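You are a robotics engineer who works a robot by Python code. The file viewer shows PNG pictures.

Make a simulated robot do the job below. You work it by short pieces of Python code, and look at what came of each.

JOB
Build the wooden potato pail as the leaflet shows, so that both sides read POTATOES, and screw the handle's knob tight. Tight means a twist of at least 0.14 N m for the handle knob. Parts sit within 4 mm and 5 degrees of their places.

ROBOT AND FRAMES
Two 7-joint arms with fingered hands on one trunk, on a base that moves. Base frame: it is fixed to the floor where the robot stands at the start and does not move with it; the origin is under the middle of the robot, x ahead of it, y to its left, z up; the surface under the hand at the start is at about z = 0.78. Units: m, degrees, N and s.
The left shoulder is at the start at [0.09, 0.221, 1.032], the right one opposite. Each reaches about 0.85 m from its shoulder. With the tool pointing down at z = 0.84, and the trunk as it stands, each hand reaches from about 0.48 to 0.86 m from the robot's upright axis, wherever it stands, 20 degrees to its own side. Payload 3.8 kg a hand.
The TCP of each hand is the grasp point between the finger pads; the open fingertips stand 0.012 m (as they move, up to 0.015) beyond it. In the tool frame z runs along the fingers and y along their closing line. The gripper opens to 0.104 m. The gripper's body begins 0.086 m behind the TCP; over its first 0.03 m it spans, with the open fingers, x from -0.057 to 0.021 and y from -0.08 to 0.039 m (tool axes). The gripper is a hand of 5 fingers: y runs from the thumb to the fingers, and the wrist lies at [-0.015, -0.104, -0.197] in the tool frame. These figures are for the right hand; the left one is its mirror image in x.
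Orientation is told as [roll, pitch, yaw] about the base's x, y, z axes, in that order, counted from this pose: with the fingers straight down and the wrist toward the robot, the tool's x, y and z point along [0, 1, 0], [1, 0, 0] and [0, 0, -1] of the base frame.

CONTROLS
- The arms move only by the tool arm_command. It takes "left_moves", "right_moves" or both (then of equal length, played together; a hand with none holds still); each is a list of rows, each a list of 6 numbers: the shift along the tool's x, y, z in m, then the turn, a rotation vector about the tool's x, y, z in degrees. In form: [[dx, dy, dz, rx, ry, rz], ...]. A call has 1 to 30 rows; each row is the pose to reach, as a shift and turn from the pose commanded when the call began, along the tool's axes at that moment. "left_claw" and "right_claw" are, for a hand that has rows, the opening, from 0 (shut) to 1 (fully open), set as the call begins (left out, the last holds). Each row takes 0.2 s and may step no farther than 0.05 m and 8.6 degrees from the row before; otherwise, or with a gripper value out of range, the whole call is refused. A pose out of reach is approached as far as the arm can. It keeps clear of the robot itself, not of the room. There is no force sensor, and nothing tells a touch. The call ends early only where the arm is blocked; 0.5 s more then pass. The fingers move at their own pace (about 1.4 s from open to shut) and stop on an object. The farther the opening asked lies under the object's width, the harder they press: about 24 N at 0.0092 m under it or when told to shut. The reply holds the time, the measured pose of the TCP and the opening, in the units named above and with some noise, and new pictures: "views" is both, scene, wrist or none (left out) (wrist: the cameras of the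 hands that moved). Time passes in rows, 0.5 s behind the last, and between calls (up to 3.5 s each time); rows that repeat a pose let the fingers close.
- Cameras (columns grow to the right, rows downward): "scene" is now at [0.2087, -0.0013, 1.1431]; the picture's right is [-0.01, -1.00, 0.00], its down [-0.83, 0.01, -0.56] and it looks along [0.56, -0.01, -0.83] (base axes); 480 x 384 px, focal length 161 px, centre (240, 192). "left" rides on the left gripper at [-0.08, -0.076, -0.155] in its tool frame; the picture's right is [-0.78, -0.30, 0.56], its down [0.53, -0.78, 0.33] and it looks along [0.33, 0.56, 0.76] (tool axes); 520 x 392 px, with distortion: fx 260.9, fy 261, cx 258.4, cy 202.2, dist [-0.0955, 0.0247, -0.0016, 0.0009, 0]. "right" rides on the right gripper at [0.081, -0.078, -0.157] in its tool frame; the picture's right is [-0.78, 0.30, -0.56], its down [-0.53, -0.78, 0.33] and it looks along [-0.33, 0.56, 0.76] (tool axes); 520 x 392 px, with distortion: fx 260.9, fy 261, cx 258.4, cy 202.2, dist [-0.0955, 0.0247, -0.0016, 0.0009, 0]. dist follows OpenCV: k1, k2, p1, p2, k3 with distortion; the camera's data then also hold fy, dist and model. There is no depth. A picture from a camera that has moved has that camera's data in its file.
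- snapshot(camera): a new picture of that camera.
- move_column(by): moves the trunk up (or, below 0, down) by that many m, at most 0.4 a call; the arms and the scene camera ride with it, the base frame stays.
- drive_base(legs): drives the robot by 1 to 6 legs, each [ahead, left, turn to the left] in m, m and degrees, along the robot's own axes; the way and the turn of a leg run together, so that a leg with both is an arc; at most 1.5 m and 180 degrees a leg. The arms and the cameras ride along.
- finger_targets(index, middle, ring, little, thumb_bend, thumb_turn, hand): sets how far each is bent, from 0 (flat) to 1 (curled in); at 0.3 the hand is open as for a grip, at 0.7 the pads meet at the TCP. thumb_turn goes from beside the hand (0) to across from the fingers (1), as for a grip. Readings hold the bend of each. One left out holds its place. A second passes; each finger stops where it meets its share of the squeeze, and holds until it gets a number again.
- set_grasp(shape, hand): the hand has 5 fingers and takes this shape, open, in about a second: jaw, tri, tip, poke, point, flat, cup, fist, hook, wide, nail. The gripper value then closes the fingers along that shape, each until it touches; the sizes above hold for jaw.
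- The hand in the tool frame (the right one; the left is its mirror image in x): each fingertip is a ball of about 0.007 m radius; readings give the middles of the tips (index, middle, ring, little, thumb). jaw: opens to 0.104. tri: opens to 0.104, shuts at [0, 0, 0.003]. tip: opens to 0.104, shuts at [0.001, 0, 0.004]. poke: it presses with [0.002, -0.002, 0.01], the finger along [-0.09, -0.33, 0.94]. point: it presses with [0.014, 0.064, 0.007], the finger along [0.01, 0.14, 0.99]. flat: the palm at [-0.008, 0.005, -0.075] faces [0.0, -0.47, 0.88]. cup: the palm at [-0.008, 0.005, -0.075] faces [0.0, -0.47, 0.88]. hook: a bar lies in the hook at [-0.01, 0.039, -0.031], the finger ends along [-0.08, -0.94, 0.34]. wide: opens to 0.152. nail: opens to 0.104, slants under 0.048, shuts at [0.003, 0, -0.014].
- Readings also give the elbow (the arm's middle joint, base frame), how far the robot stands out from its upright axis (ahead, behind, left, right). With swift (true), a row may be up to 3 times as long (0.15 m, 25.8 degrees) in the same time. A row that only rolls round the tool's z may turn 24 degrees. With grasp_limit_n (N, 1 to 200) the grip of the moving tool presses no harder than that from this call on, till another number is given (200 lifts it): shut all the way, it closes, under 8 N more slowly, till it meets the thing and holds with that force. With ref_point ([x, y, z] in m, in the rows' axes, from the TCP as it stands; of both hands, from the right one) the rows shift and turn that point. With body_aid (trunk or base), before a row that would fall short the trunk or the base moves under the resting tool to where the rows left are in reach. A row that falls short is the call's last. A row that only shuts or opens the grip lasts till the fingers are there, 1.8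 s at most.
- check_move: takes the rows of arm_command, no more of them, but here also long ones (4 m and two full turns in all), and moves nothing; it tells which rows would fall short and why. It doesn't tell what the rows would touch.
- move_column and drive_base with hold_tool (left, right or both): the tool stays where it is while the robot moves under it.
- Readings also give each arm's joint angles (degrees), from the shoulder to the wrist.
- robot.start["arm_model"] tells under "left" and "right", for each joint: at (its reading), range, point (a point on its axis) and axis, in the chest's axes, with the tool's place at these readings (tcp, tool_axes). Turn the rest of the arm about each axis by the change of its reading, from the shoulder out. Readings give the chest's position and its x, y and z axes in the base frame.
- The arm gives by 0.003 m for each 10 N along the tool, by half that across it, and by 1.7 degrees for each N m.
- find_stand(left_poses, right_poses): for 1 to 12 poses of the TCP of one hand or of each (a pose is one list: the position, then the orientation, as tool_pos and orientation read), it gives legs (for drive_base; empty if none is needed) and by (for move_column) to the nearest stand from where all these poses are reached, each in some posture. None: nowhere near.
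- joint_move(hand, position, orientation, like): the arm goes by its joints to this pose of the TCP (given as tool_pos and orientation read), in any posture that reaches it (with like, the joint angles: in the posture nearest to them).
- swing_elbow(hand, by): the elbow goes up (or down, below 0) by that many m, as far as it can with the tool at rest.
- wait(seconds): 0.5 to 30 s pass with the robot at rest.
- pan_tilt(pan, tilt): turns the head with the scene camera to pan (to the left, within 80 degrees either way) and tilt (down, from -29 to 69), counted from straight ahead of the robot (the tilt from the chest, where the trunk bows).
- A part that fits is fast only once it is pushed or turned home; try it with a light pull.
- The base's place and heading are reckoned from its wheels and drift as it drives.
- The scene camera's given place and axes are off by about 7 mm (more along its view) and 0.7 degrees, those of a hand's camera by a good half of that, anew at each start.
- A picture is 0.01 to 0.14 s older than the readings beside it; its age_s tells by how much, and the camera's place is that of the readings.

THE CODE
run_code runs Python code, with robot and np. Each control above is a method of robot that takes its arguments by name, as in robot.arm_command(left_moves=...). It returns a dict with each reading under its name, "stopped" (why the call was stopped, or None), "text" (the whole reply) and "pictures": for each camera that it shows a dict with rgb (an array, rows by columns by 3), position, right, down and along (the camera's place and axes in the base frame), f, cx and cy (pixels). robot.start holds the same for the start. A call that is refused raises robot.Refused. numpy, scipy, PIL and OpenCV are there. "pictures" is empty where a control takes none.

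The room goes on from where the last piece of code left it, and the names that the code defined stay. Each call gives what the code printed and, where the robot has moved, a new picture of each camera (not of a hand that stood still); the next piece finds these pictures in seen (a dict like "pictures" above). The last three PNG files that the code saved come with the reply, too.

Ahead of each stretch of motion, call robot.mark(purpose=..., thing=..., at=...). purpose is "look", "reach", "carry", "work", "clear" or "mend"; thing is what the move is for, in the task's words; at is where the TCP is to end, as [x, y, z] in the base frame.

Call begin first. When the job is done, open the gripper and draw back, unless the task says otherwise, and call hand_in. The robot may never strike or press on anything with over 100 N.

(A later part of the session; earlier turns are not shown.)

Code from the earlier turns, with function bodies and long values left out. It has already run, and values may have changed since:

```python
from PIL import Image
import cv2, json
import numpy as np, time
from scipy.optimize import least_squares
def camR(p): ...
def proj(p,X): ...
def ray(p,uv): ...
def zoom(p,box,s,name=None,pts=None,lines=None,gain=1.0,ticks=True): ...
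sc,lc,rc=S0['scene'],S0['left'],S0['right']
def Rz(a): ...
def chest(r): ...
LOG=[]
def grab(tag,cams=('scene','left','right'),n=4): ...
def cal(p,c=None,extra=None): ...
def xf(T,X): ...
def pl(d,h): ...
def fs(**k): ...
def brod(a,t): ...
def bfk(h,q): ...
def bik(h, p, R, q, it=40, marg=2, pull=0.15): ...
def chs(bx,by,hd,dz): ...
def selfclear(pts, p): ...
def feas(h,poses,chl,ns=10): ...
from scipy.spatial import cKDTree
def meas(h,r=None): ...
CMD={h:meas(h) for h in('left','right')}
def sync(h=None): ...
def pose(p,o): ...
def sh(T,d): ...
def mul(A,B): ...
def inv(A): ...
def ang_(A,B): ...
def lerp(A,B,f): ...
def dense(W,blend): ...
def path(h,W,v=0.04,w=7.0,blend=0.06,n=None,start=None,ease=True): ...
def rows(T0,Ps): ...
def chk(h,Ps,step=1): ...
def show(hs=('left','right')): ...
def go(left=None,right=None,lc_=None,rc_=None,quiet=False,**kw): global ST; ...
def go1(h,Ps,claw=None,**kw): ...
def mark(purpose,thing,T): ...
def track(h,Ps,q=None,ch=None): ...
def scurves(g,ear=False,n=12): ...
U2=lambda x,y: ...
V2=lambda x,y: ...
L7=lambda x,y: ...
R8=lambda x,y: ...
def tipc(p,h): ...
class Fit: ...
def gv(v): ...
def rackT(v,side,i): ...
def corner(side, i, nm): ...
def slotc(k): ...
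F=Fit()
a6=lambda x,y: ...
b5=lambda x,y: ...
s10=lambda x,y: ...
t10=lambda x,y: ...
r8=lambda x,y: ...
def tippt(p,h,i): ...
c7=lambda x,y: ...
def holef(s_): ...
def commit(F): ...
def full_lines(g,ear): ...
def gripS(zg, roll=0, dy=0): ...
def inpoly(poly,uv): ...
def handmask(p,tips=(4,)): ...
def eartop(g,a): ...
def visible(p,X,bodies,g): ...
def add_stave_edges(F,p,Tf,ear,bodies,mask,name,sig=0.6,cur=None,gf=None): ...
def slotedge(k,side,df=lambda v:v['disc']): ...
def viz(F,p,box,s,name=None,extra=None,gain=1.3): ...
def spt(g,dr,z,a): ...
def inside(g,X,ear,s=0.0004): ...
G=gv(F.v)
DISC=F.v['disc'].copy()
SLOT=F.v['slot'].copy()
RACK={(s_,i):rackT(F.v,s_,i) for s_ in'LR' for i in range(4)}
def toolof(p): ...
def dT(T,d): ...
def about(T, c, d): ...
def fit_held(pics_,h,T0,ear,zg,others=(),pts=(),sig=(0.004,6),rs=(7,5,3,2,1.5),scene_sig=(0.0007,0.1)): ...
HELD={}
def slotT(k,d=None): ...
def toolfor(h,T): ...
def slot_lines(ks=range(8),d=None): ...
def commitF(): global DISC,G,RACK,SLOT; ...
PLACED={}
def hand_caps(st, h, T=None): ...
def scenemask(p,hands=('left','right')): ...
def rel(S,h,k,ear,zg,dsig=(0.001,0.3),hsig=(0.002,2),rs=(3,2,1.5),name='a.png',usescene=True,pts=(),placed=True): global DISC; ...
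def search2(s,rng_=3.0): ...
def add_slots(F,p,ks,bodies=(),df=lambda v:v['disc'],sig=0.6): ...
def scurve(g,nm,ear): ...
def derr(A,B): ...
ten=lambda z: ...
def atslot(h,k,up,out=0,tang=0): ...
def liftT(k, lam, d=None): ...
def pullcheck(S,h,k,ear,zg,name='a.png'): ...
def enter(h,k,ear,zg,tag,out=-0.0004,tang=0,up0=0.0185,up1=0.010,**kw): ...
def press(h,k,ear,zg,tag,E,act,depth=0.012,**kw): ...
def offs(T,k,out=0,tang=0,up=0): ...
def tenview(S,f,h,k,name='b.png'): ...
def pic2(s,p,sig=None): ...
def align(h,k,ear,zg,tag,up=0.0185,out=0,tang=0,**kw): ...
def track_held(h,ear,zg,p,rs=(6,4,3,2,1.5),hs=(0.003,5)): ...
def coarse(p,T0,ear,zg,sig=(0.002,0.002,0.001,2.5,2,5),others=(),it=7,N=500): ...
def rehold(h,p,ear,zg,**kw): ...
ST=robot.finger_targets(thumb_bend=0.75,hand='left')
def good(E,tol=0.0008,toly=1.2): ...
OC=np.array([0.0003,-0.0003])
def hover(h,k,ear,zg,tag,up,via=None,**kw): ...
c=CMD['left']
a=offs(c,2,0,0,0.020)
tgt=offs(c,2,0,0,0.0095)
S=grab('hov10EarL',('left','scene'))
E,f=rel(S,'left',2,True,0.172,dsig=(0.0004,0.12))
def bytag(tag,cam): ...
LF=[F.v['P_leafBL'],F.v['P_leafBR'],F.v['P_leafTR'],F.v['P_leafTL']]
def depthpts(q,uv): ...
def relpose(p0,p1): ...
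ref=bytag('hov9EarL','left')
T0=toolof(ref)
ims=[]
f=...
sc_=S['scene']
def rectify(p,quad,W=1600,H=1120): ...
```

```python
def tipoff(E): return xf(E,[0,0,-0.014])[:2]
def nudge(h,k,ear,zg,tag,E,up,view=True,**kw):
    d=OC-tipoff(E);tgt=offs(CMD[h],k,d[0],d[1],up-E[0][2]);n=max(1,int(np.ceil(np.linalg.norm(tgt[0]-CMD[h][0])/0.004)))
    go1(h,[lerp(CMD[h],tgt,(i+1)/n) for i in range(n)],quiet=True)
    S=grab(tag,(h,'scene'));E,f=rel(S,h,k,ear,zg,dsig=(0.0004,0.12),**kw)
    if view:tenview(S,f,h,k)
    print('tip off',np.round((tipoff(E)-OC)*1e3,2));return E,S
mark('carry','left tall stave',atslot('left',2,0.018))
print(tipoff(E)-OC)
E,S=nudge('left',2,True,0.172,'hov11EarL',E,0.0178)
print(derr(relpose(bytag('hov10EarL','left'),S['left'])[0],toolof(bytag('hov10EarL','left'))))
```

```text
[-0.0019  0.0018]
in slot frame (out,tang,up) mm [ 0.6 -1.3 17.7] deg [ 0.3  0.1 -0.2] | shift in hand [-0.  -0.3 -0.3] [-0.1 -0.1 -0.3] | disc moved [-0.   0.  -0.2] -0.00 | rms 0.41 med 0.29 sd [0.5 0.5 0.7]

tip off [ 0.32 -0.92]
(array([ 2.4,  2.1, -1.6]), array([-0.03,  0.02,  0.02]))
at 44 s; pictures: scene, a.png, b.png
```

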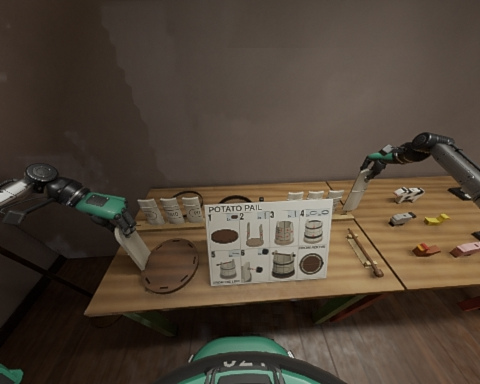

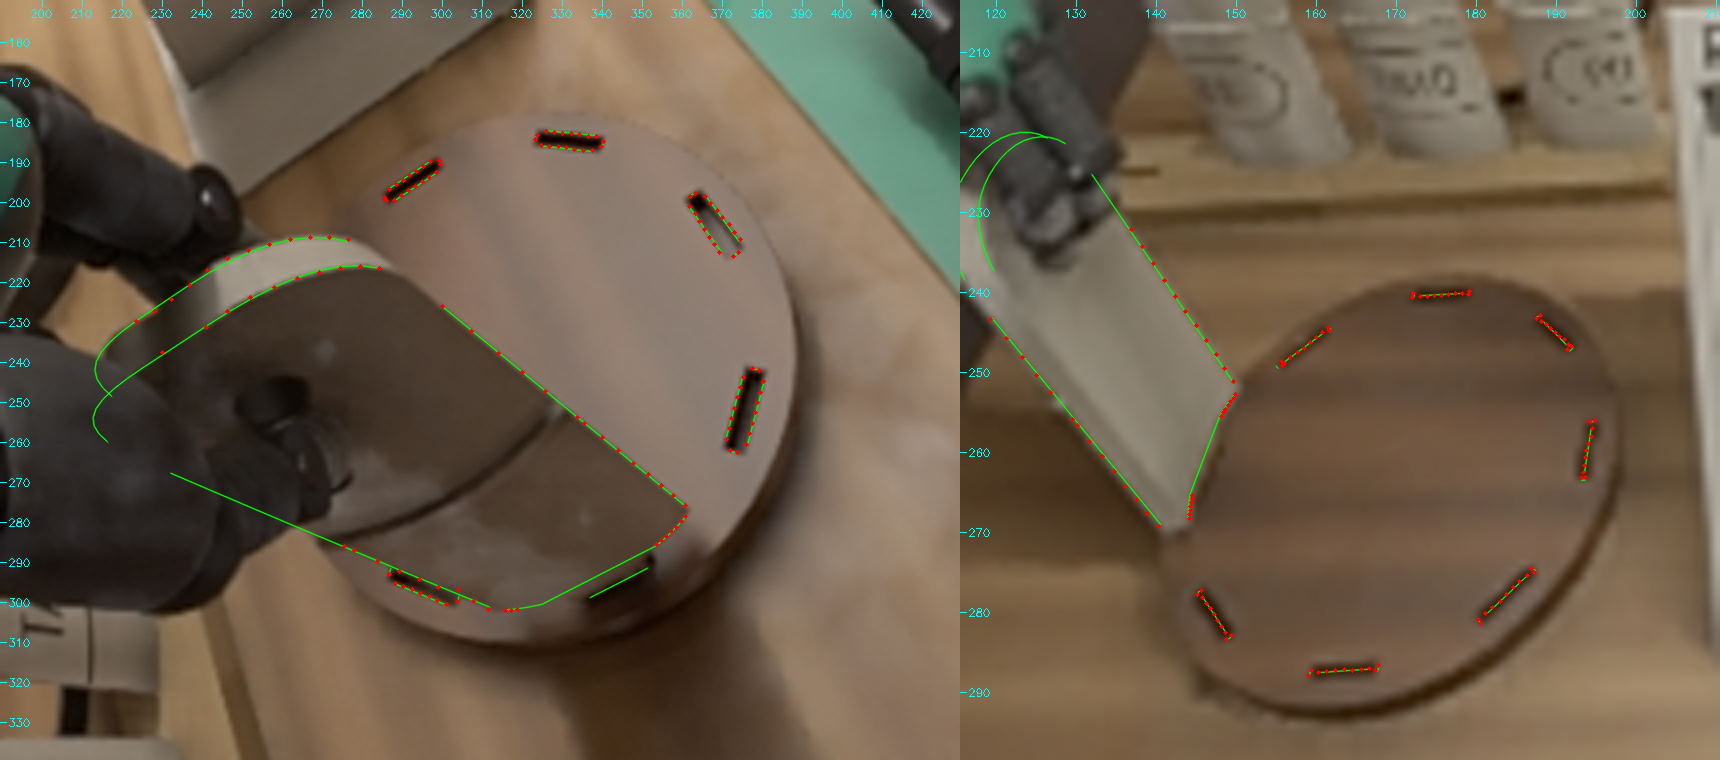

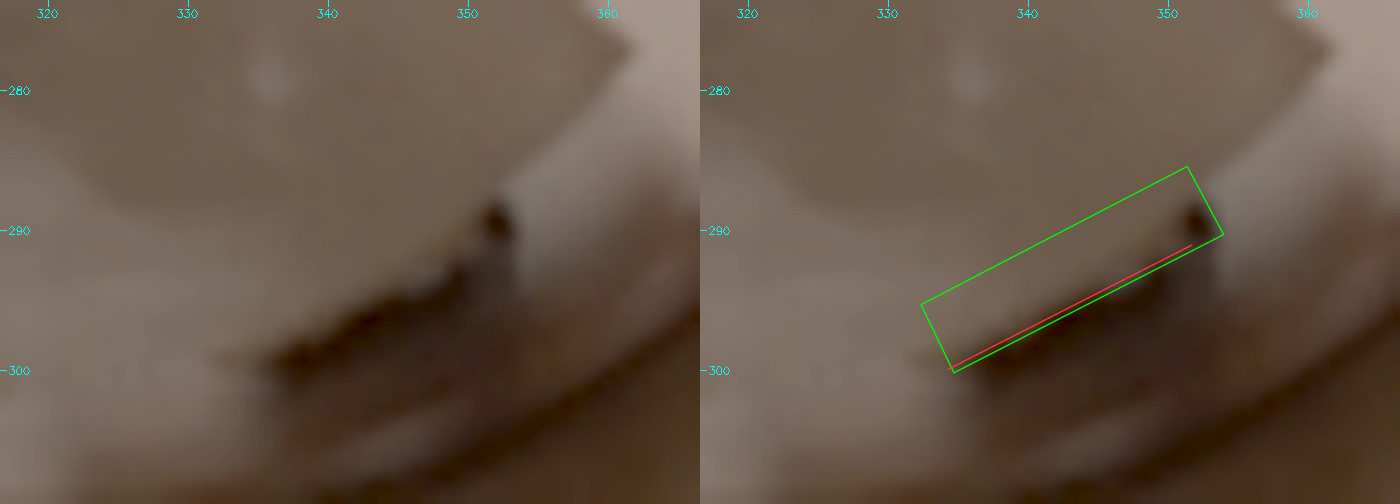

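```python
def sink(h,k,ear,zg,tag,E,up=0.011,**kw):
    d=OC-tipoff(E);tgt=offs(CMD[h],k,d[0]*.7,d[1]*.7,up-E[0][2]);a=offs(CMD[h],k,d[0]*.7,d[1]*.7,-0.0005)
    go1(h,[a,lerp(a,tgt,.4),lerp(a,tgt,.7),tgt],quiet=True)
    S=grab(tag,(h,'scene'));E,f=rel(S,h,k,ear,zg,dsig=(0.0004,0.12),**kw);act=CMD[h];CMD[h]=tgt;print('fit vs cmd',derr(act,tgt));return E,act,S
E,S=nudge('left',2,True,0.172,'hov12EarL',E,0.017)
if np.abs(tipoff(E)-OC).max()<0.0006:
    E,act,S=sink('left',2,True,0.172,'in12EarL',E)
    if E[0][2]<0.013:
        mark('work','left tall stave',atslot('left',2,0))
        E,act,S13=press('left',2,True,0.172,'press2EarL',E,act,0.013,dsig=(0.0005,0.15))
        print(ST['left_fingertips'],HELD['left'][0])
```

```text
in slot frame (out,tang,up) mm [-0.9 -0.1 18.4] deg [ 0.4  0.3 -0.2] | shift in hand [-0.5  0.4  0.1] [0.1 0.2 0.1] | disc moved [-0.  -0.1  0.1] -0.04 | rms 0.44 med 0.29 sd [0.5 0.5 0.7]

tip off [-1.25  0.31]
at 45 s; pictures: scene, a.png, b.png
```

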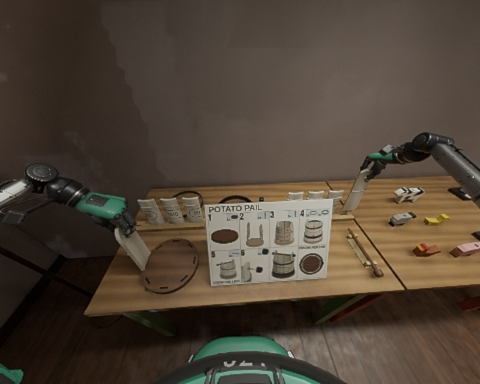

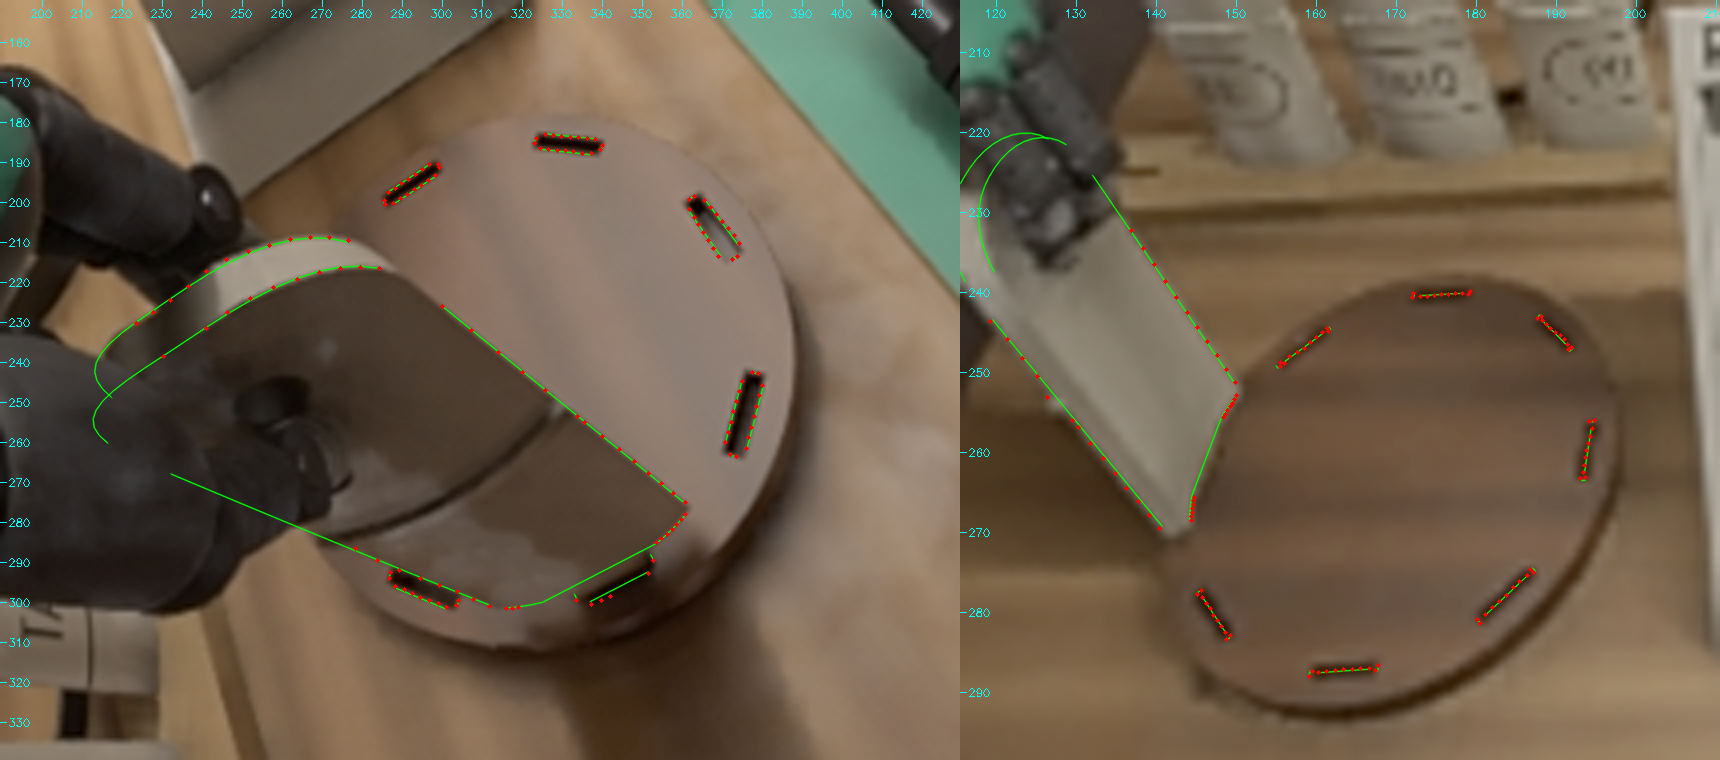

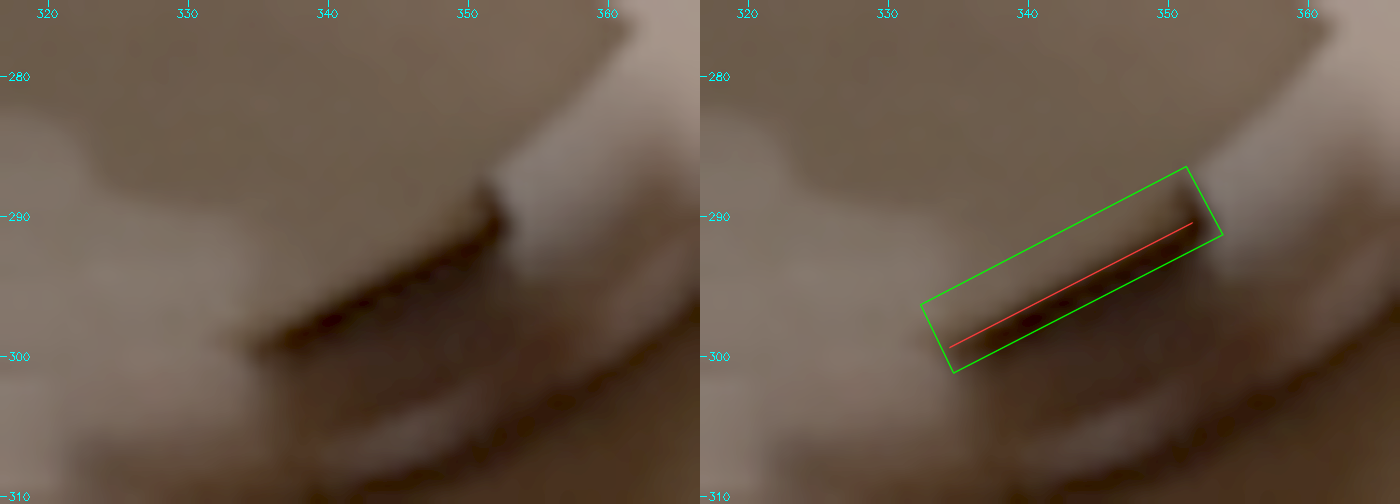

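```python
r0=bytag('hov10EarL','left')
for tg in('hov11EarL','hov12EarL'):
    T,m,n=relpose(r0,bytag(tg,'left'));T0=toolof(r0);print(tg,derr(T,T0),'tenon',np.round((mul(T,HELD['left'])[0]-mul(T0,HELD['left'])[0])*1e3,2),bytag(tg,'left')['st']['t'],bytag(tg,'left')['age_s'])
S_=grab('hov12b',('left',));T,m,n=relpose(r0,S_['left']);print(derr(T,T0),S_['left']['age_s'])
Image.fromarray(np.vstack([np.hstack([zoom(bytag(tg,'left'),b,12,gain=1.6) for tg in('hov10EarL','hov11EarL','hov12EarL')]) for b in((328,262,372,305),(262,205,306,230))])).save('a.png')
```

```text
hov11EarL (array([ 2.4,  2.1, -1.6]), array([-0.03,  0.02,  0.02])) tenon [ 2.38  2.02 -1.62] 44.4 0.021
hov12EarL (array([ 1.5,  1. , -1.2]), array([ 0.01, -0.01,  0.02])) tenon [ 1.51  1.05 -1.16] 45.0 0.021
(array([ 1.5,  1. , -1.2]), array([ 0.01, -0.01,  0.02])) 0.021
at 45 s; pictures: a.png
```

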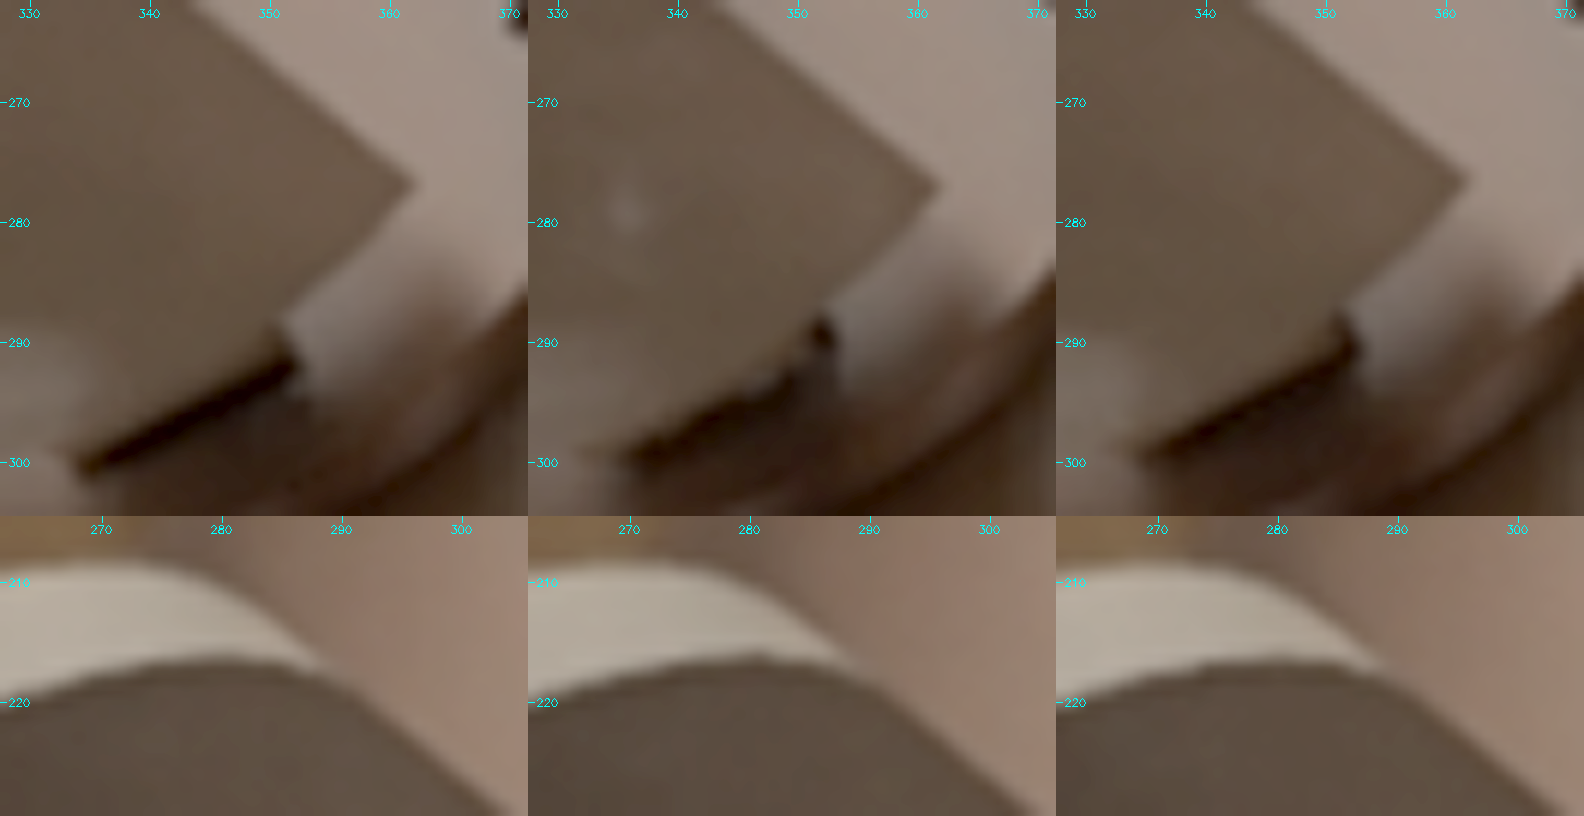

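```python
OC=np.array([0.0001,-0.0002])
E,act,S=sink('left',2,True,0.172,'in12EarL',E,up=0.0115)
if E[0][2]<0.0132:
    mark('work','left tall stave',atslot('left',2,0))
    E,act,S13=press('left',2,True,0.172,'press2EarL',E,act,0.013,dsig=(0.0005,0.15))
    print(ST['left_fingertips'],HELD['left'][0])
```

```text
in slot frame (out,tang,up) mm [ 0.9  0.1 10.6] deg [ 0.5  0.2 -0. ] | shift in hand [ 0.1  0.1 -0.5] [ 0.1 -0.1  0.1] | disc moved [ 0.   0.1 -0. ] 0.02 | rms 0.41 med 0.28 sd [0.5 0.5 0.7]

fit vs cmd (array([ 0.1,  1.2, -0.5]), array([-0.07,  0.11,  0.09]))
in slot frame (out,tang,up) mm [-0.2  0.3 -4. ] deg [-0.1  1.6  0.5] | shift in hand [-1.4  1.1  5.7] [-0.6  1.4  0.5] | disc moved [-0.  -0.4 -0.5] 0.02 | rms 0.54 med 0.29 sd [0.6 0.5 0.8]

fit vs cmd (array([0.8, 1.1, 2.8]), array([-0.05,  0.08,  0.15])) tool z 0.9708092585998876
[[-0.0098, 0.0123, 0.0046], [0.005, 0.0113, 0.0047], [0.0253, -0.0036, -0.0663], [0.0364, -0.0049, -0.0702], [-0.003, -0.0071, 0.0028]] [ 0.0021 -0.0171  0.1735]
at 48 s; pictures: scene, left, a.png
```

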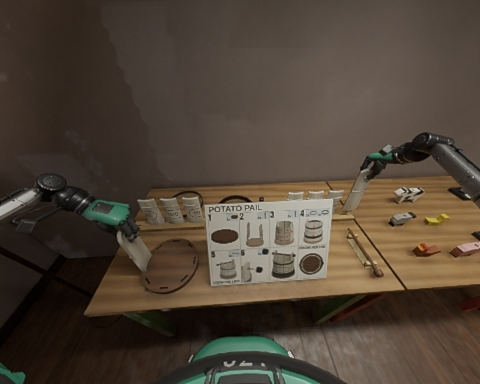

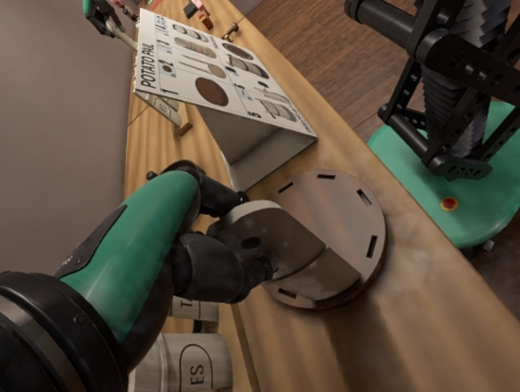

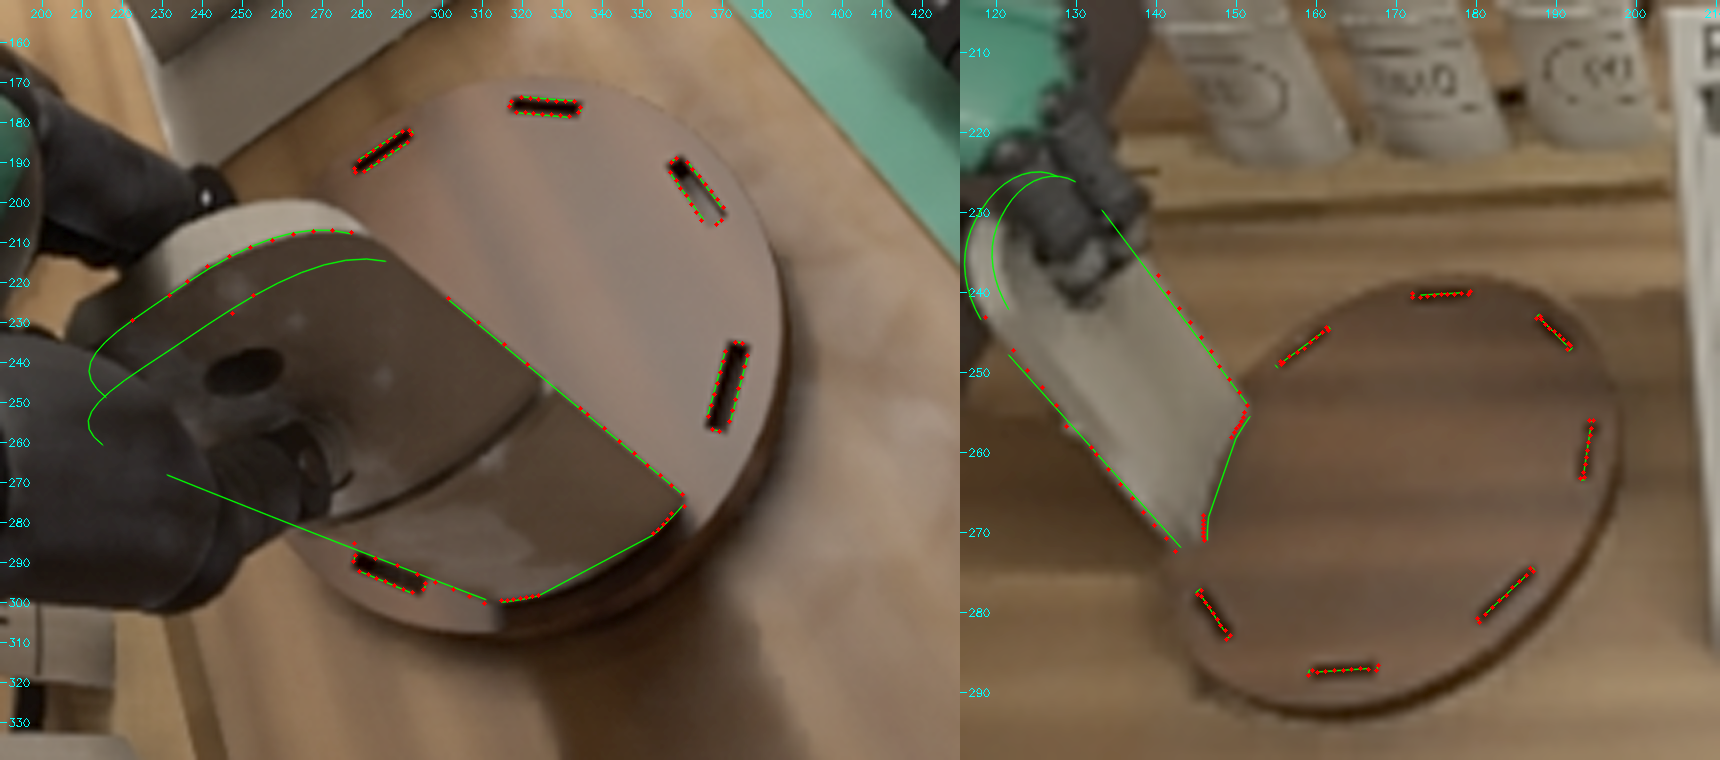

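```python
tgt=CMD['left'];HELD['left']=mul(inv(toolof(S13['left'])),slotT(2))
E,f=rel(S13,'left',2,True,0.165,dsig=(0.0004,0.12),name=None);print(HELD['left'][0],CMD['left'][0]);CMD['left']=tgt
mark('work','left tall stave',tgt)
t2=sh(tgt,[0,0,-0.011])
go(left=[tgt,tgt]+path('left',[t2],v=0.003,ease=False),lc_=0,quiet=True)
S14=grab('press3EarL',('left','scene'));HELD['left']=mul(inv(toolof(S14['left'])),slotT(2))
E,f=rel(S14,'left',2,True,0.165,dsig=(0.0004,0.12),rs=(4,3,2,1.5));print(HELD['left'][0],derr(CMD['left'],t2));act=CMD['left'];CMD['left']=t2
```

```text
in slot frame (out,tang,up) mm [0.6 0.7 1.8] deg [0.2 0.3 0.1] | shift in hand [-0.   1.4  2. ] [0.3 0.3 0.1] | disc moved [-0.  -0.1 -0. ] 0.01 | rms 0.45 med 0.29 sd [0.6 0.4 0.7]

[ 0.0014 -0.0178  0.1668] [0.3972 0.3506 0.97  ]
in slot frame (out,tang,up) mm [0.3 0.5 1.5] deg [0.3 0.3 1.5] | shift in hand [1.1 0.2 0.9] [0.3 0.3 1.5] | disc moved [ 0.   0.1 -0.1] -0.01 | rms 0.41 med 0.28 sd [0.5 0.4 0.7]

[ 0.0002 -0.0177  0.166 ] (array([ 0.9,  0.6, 11.6]), array([-0.13, -0.3 , -0.03]))
at 49 s; pictures: scene, left, a.png
```

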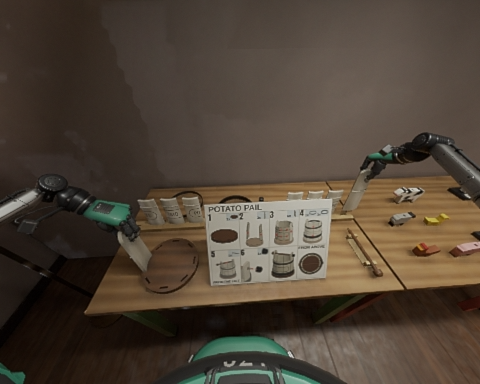

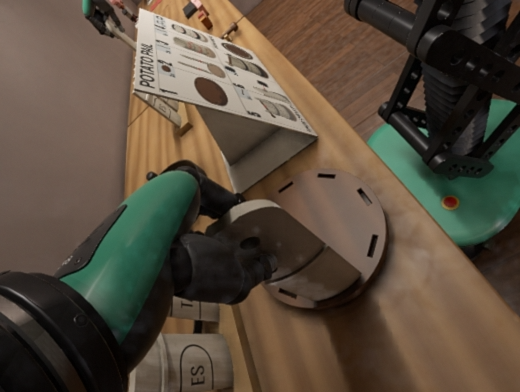

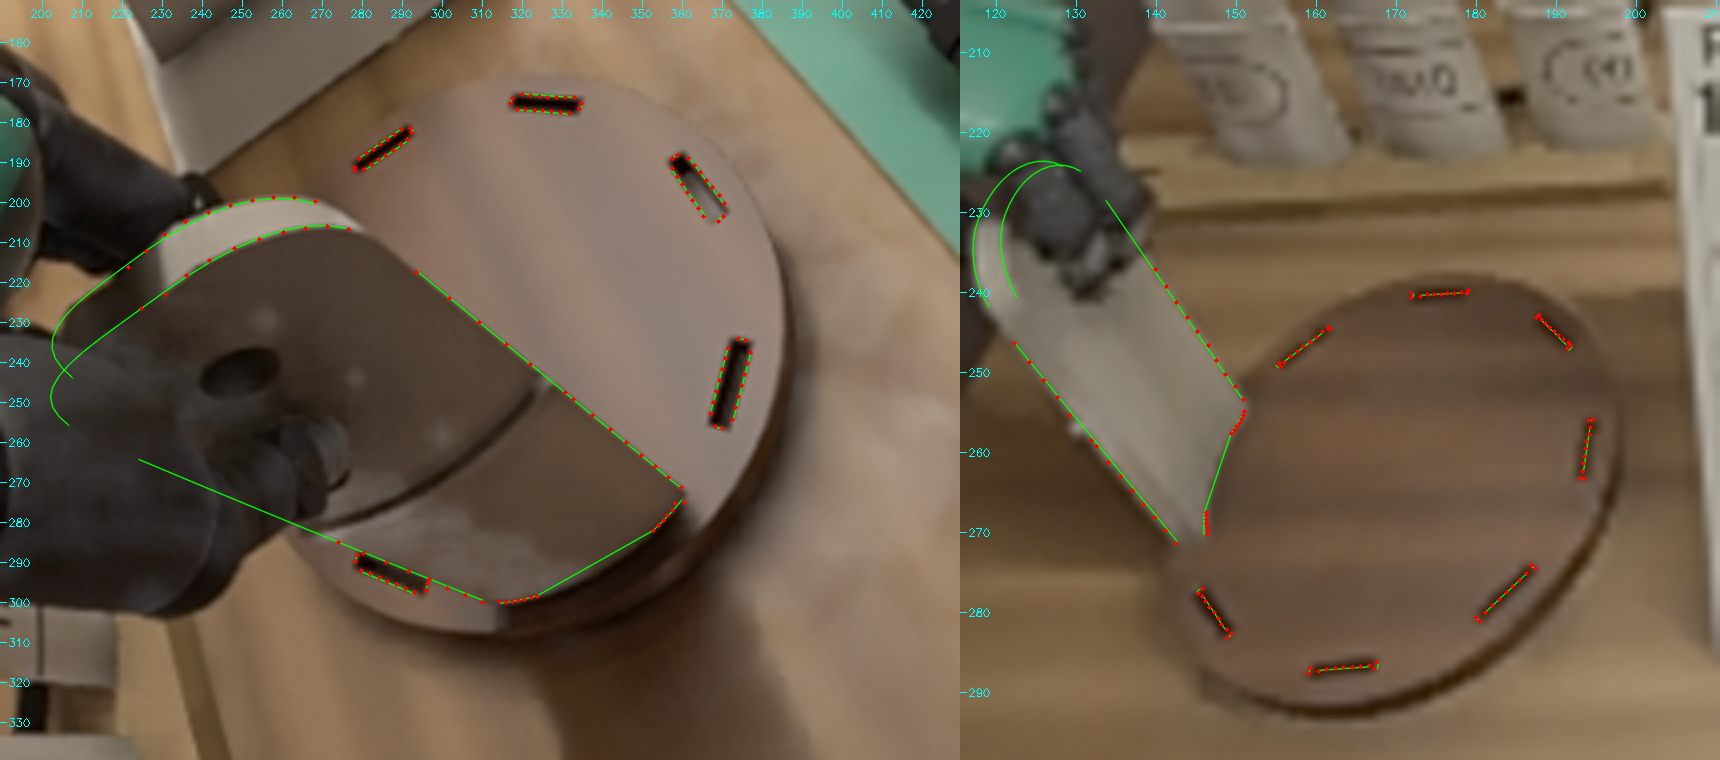

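```python
seat=sh(t2,[0,0,0.0116]);tgt=sh(seat,[0,0,0.0035])
go(left=path('left',[tgt],v=0.005,ease=False),quiet=True)
S15=grab('pull2EarL',('left','scene'))
pullcheck(S15,'left',2,True,0.165);print('cam-tool vs cmd',derr(toolof(S15['left']),tgt),'true move',derr(relpose(S14['left'],S15['left'])[0],toolof(S14['left'])))
```

```text
base lifted 0.1 +-0.8 mm; stave in slot frame [0.7 0.7 3.5] [-0.2  0.5  1.3]; base shift [0.1 0.1] 0.01
cam-tool vs cmd (array([-0.5,  1. , -0.1]), array([0.01, 0.1 , 0.07])) true move (array([-1.6,  0.6,  2.5]), array([0.07, 0.39, 0.09]))
at 50 s; pictures: scene, a.png
```

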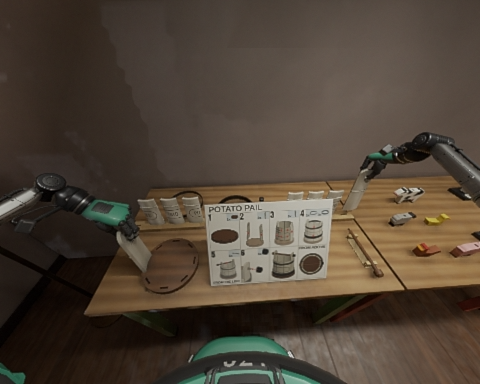

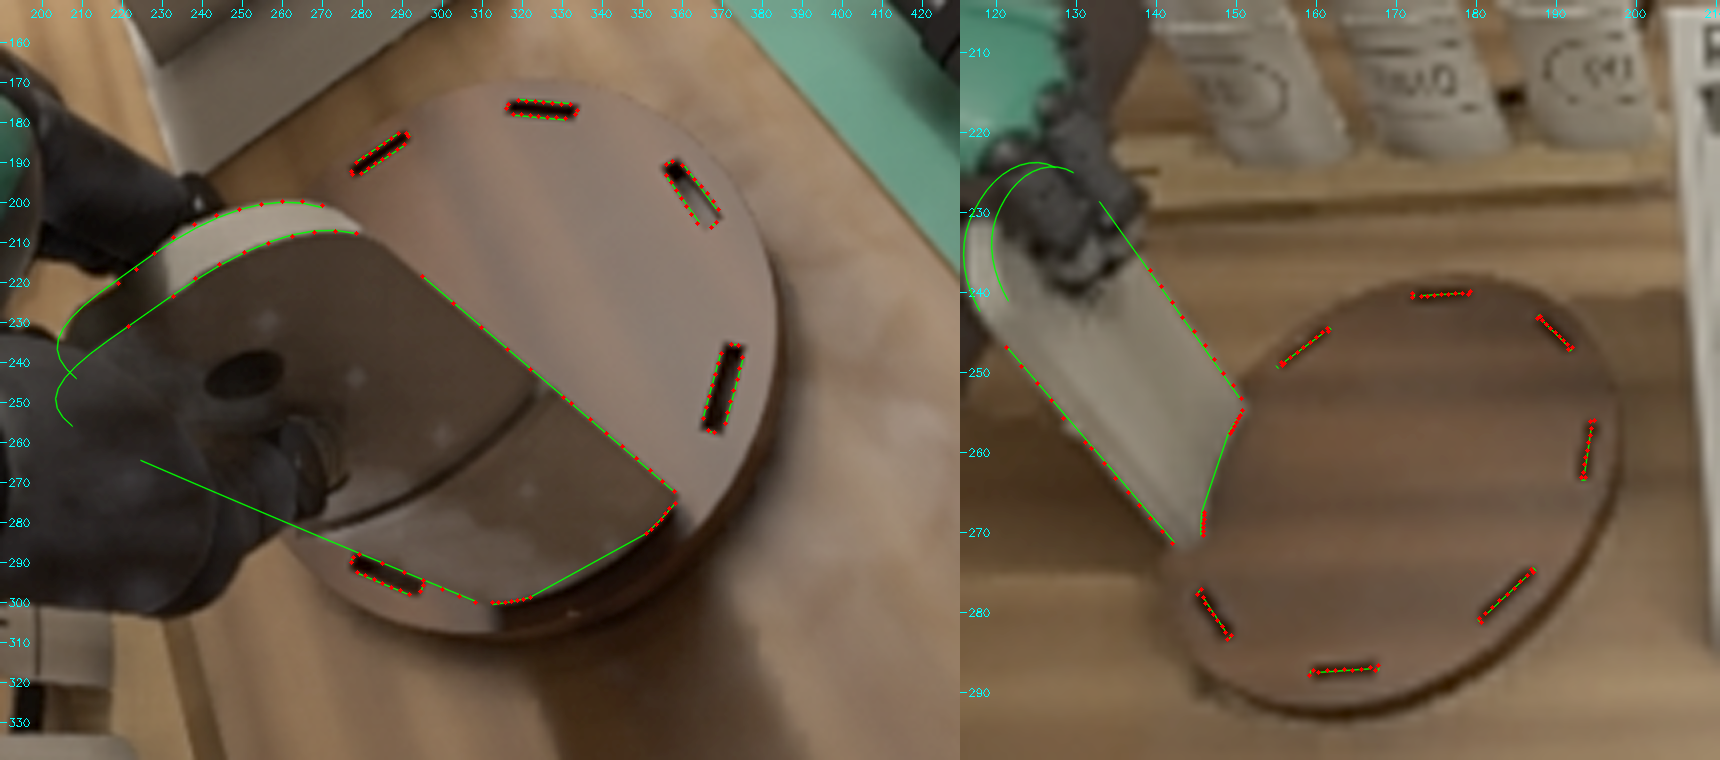

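```python
tgt=sh(seat,[0,0,-0.003]);mark('work','left tall stave',tgt)
go(left=path('left',[tgt],v=0.004,ease=False),quiet=True)
up_=sh(seat,[0,0,0.085]);mark('clear','left tall stave',up_)
go(left=[sh(seat,[0,0,-0.001]),seat,seat]+path('left',[up_],v=0.025,start=seat),lc_=0.35)
PLACED[2]=dict(ear=True)
S16=grab('relEarL',('left','scene'))
def scan(S,cams,name='a.png',dsig=(0.0006,0.2),rs=(3,2,1.5),psig=(0.001,0.002,1.5),update=True,box=None):
    global DISC
    f=Fit();f.add('disc',DISC,[dsig[0],dsig[0],0.0004,dsig[1],1e-6]);f.add('slot',SLOT,1e-6)
    for j in PLACED:f.add('pl%d'%j,np.zeros(6),np.r_[psig[0],psig[0],psig[1],np.radians([psig[2]]*3)])
    Pf=lambda j:lambda v:dT(slotT(j,v['disc']),v['pl%d'%j]);ps=[S[c] for c in cams]
    for q in ps:f.pic(q)
    for r_ in rs:
        f.terms=[];bod=[(Pf(j)(f.v),PLACED[j]['ear']) for j in PLACED]
        for q in ps:
            m=scenemask(q) if q['cam']=='scene' else handmask(q,(0,1,4))
            add_slots(f,q,[j for j in range(8) if j not in PLACED],bod)
            for j in PLACED:add_stave_edges(f,q,Pf(j),PLACED[j]['ear'],bod,m,'pl',sig=0.7,gf=lambda v:G,cur=['bot','ibot','to','ti']+([] if (j+1)%8 in PLACED else['oB','iB'])+([] if (j-1)%8 in PLACED else['oA','iA'])+([] if PLACED[j]['ear'] else['tA','tB']))
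        f.search(r_);f.solve(2)
    print('disc',f.v['disc'][:4],'moved',np.round((f.v['disc']-DISC)[:3]*1e3,1),round(f.v['disc'][3]-DISC[3],2),'rms',round(f.rms,2))
    for j in sorted(PLACED):print('  slot',j,np.round(f.v['pl%d'%j][:3]*1e3,1),np.round(np.degrees(f.v['pl%d'%j][3:]),1),'sd z',round(f.sd['pl%d'%j][2]*1e3,1))
    if update:DISC=f.v['disc'].copy()
    if name:
        ims=[]
        for q in ps:
            c=proj(cal(q),[DISC[0],DISC[1],0.88]);r=50 if q['cam']=='scene' else 125;H_,W_=q['rgb'].shape[:2];x0=int(np.clip(c[0]-r,0,W_-2*r));y0=int(np.clip(c[1]-r,0,H_-2*r));ims.append(viz(f,q,(x0,y0,x0+2*r,y0+2*r),400/r))
        Image.fromarray(np.hstack(ims)).save(name)
    return f
f=scan(S16,('left','scene'))
```

```text
t 53.5 stopped None base [-0.0002, -0.0001, -0.2] chest [-0.0197, 0.0002, 1.2744]
  left [0.3966, 0.3495, 1.0542] [-3.0, -4.1, -89.6] open 0.0361 err mm [-0.1 -0.3  0.5] deg [-0.   0.   0.1] q [37.7, 74.7, -31.2, 92.7, 118.5, -89.8, -76.1]
disc [0.3942 0.2651 0.8005 2.3545] moved [-0.1 -0.  -0. ] -0.01 rms 0.38
  slot 2 [0.3 0.2 1.4] [-0.   0.3  1.1] sd z 0.6
at 53 s; pictures: scene, left, a.png
```

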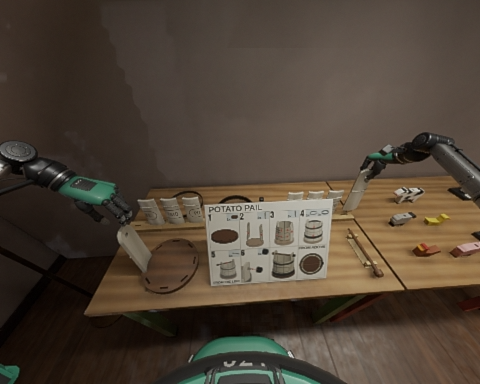

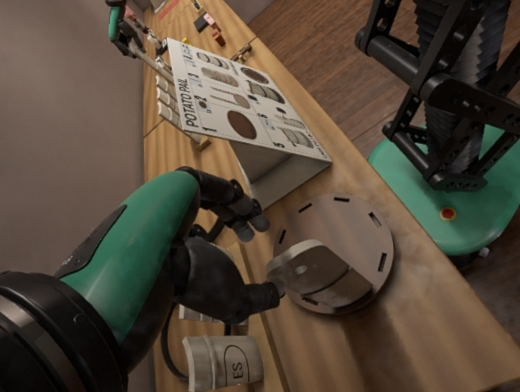

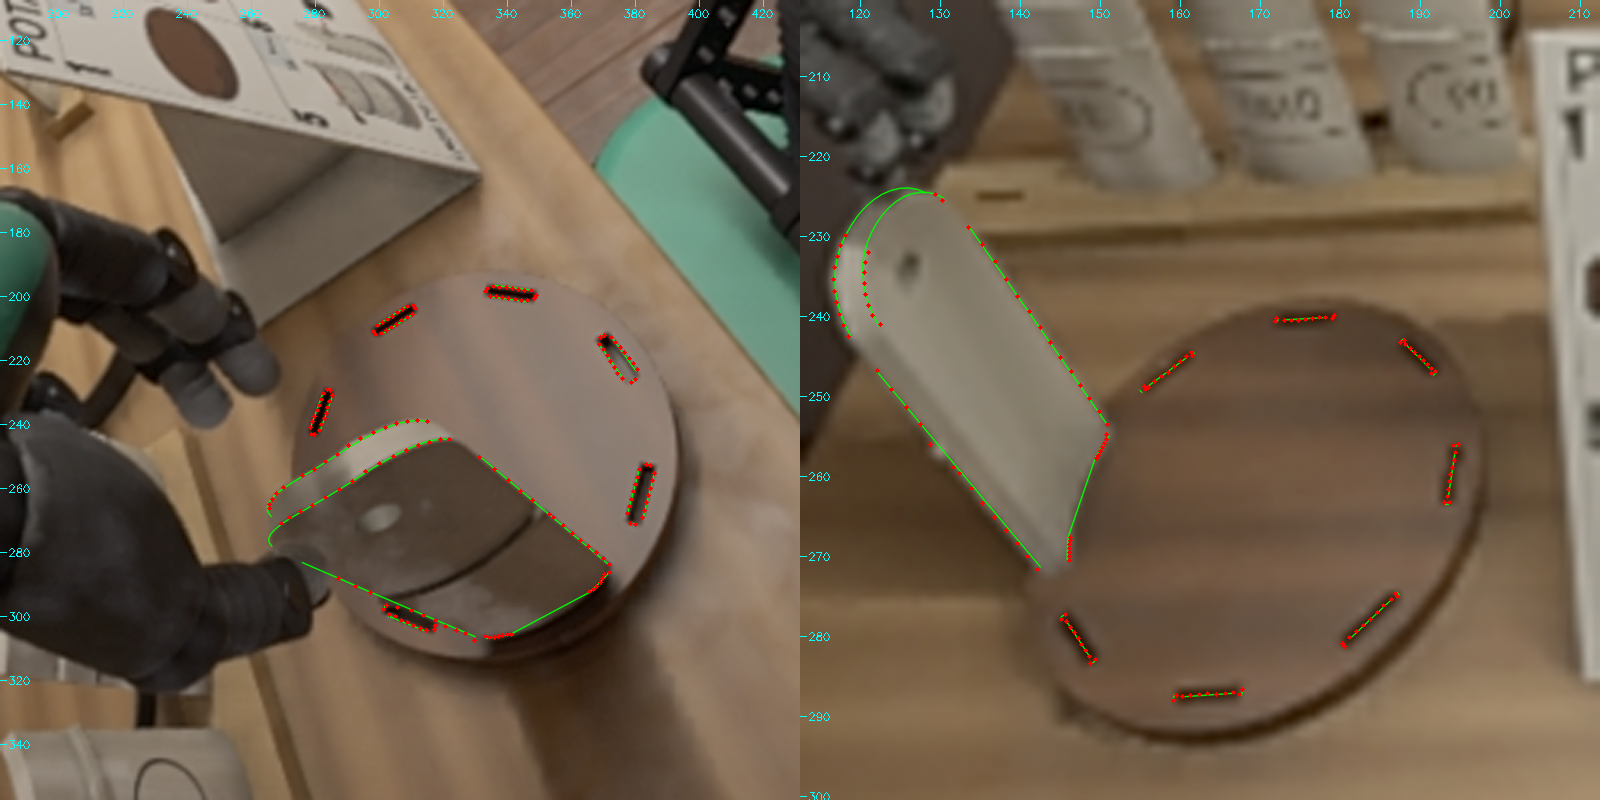

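```python
def quadpts(a,b,c,d,s=0.008):
    n=int(np.linalg.norm(b-a)/s)+2;m=int(np.linalg.norm(d-a)/s)+2;u,v=np.meshgrid(np.linspace(0,1,n),np.linspace(0,1,m));return (a+u[...,None]*(b-a)+v[...,None]*(d-a)).reshape(-1,3)
LF=[F.v['P_leafBL'],F.v['P_leafBR'],F.v['P_leafTR'],F.v['P_leafTL']];bk=F.v['P_leafback'];mid=LF[0]+0.5*(LF[3]-LF[0]);wv=LF[1]-LF[0]
LEAF=np.vstack([quadpts(*LF),quadpts(bk,bk+wv,mid+wv,mid),quadpts(LF[0],LF[1],bk+wv,bk)])
def stavepts(ear):
    a,z=np.meshgrid(np.linspace(-G['al'],G['al'],13),np.linspace(0,1,30));z=z*(eartop(G,a) if ear else G['H']);return np.vstack([spt(G,d,z.ravel(),a.ravel()) for d in(0,-G['th'])])
SP={True:stavepts(True),False:stavepts(False)}
INRACK={(s_,i) for s_ in'LR' for i in range(3)};EXTRA={}
def obstacles(skip=()):
    O={'leaf':LEAF}
    for k in INRACK:O['rack%s%d'%k]=xf(RACK[k],SP[False])
    for j in PLACED:O['slot%d'%j]=xf(slotT(j),SP[PLACED[j]['ear']])
    O.update(EXTRA);return {k:cKDTree(v) for k,v in O.items() if k not in skip}
def clear(h,Ps,held=None,skip=(),ch=None,q=None,tips=None,verbose=True):
    O=obstacles(skip);tr=track(h,Ps,q=q,ch=ch);best={};ch=ch or chest(ST)
    for i,(T,(q,e)) in enumerate(zip(Ps,tr)):
        st={h+'_fingertips':tips if tips is not None else ST[h+'_fingertips'],h+'_joint angles':q,'chest position':ch[0],'chest axes':ch[1].T}
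        caps=hand_caps(st,h,T);nm=['idx','mid','ring','lit','thb','thb2','palm','palm','palm','wrist','cam','brk','fore','upper']
        for (a,b,r),n_ in zip(caps,nm):
            X=np.linspace(a,b,8)
            for k,t in O.items():
                d=t.query(X)[0].min()-r
                if d<best.get((k,'hand'),(9,))[0]:best[k,'hand']=(d,i,n_)
        if held is not None:
            X=xf(mul(T,HELD[h]),held)
            for k,t in O.items():
                d=t.query(X)[0].min()
                if d<best.get((k,'held'),(9,))[0]:best[k,'held']=(d,i,'')
    if verbose:print(h,len(Ps),'rows; ik err',round(max(e for q,e in tr),4),'q end',np.round(tr[-1][0]),'|',', '.join(f'{k[0]}-{k[1]}{v[2]} {v[0]*1e3:.0f}@{v[1]}' for k,v in sorted(best.items(),key=lambda a:a[1][0]) if v[0]<0.035))
    return best,tr
SR=grab('rwait2',('right',));rehold('right',SR['right'],True,0.172,sig=(0.001,0.001,0.001,1.5,1,3));print(track_held('right',True,0.172,SR['right'],rs=(2,1.5))[0]);CMD['right']=toolof(SR['right'])
c=CMD['right'];tgtR=atslot('right',6,0.028)
def yawed(T,p,a): return (np.array(p,float),Rz(a)@T[1])
W=[yawed(c,[0.61,-0.515,1.185],0),yawed(c,[0.56,-0.15,1.20],45),yawed(tgtR,[0.52,0.19,1.185],-5),sh(tgtR,[0,0.012,0.08]),tgtR]
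pR=path('right',W,v=0.045,blend=0.05);clear('right',pR,SP[True]);print(chk('right',pR))
ZG=0.131
def gripF(roll=0,dy=0,zg=None): return mul(gripS(ZG if zg is None else zg,roll,dy),(np.array([0,-0.001,0]),np.eye(3)))
preL=sh(mul(RACK['L',2],gripF()),[0,0,0.055])
pL=path('left',[sh(CMD['left'],[0.03,0.01,0.015]),sh(preL,[0,0,0.06]),preL]);clear('left',pL);print(chk('left',pL))
```

```text
right tenon [ -9.8 -12.9 176.8] rot [ 3.1 -1.6  6.7] rms 0.82
right 26 rows; ik err 0.0 q end [ 68.   7. -75.  85.  77. -62. -14.] | rackR2-held 27@0, leaf-held 34@17
every row is in reach
right fingertips at the last pose, as now bent (base frame): [[0.388, 0.193, 1.002], [0.405, 0.193, 1.001], [0.426, 0.174, 1.07], [0.437, 0.172, 1.074], [0.397, 0.174, 1.003]]
left 17 rows; ik err 0.0 q end [ 49.  60. -46.  86.  56. -59.  24.] | rackL2-handmid 26@16, slot2-handidx 30@0
every row is in reach
left fingertips at the last pose, as now bent (base frame): [[0.604, 0.374, 0.982], [0.603, 0.391, 0.982], [0.571, 0.407, 1.041], [0.569, 0.418, 1.048], [0.553, 0.381, 0.983]]
at 53 s; pictures: scene
```

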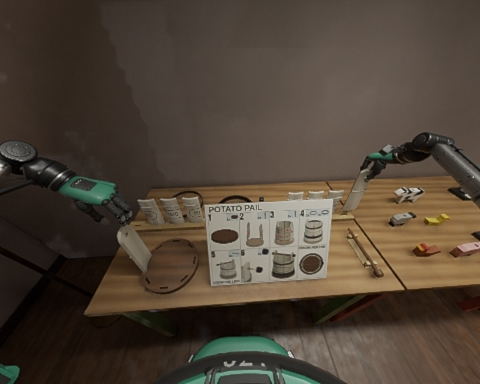

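```python
mark('carry','right tall stave',tgtR)
go(left=pL,right=pR)
S=grab('hovEarR');S17=S
rehold('right',S['right'],True,0.172,sig=(0.001,0.001,0.001,1.5,1,3))
E,f=rel(S,'right',6,True,0.172,dsig=(0.0004,0.12),rs=(4,3,2,1.5));tenview(S,f,'right',6);print(f.v[f.pic(S['right'])][:3]*1e3,np.degrees(f.v[f.pic(S['right'])][3:]))
```

```text
t 59.2 stopped None base [-0.0002, -0.0001, -0.2] chest [-0.019, -0.0002, 1.2731]
  left [0.5786, 0.3805, 0.9865] [0.1, 0.4, 2.3] open 0.036 err mm [-0.9 -0.5  0.2] deg [ 0.1  0.4 -0.2] q [48.7, 60.0, -45.5, 86.3, 55.8, -59.4, 23.2]
  right [0.3992, 0.1839, 1.0069] [3.4, -1.2, 85.5] open 0.0062 err mm [0.5 0.6 1. ] deg [-0.2  0.2 -0.1] q [73.4, 8.4, -80.4, 84.6, 82.7, -58.0, -13.4]
in slot frame (out,tang,up) mm [-0.9  2.5 27.5] deg [ 0.1  0.7 -3.5] | shift in hand [ 1.   0.4 -1.1] [-0.  -0.5 -0.3] | disc moved [-0.2  0.2  0.1] 0.01 | rms 0.45 med 0.22 sd [0.7 0.6 1.1]
   placed 2 [0.1 0.1 0.3] [0.3 0.6 0.4]
[ 0.6575  1.2594 -0.3389] [-0.0698  0.0657 -0.0462]
at 59 s; pictures: scene, right, left, a.png, b.png
```

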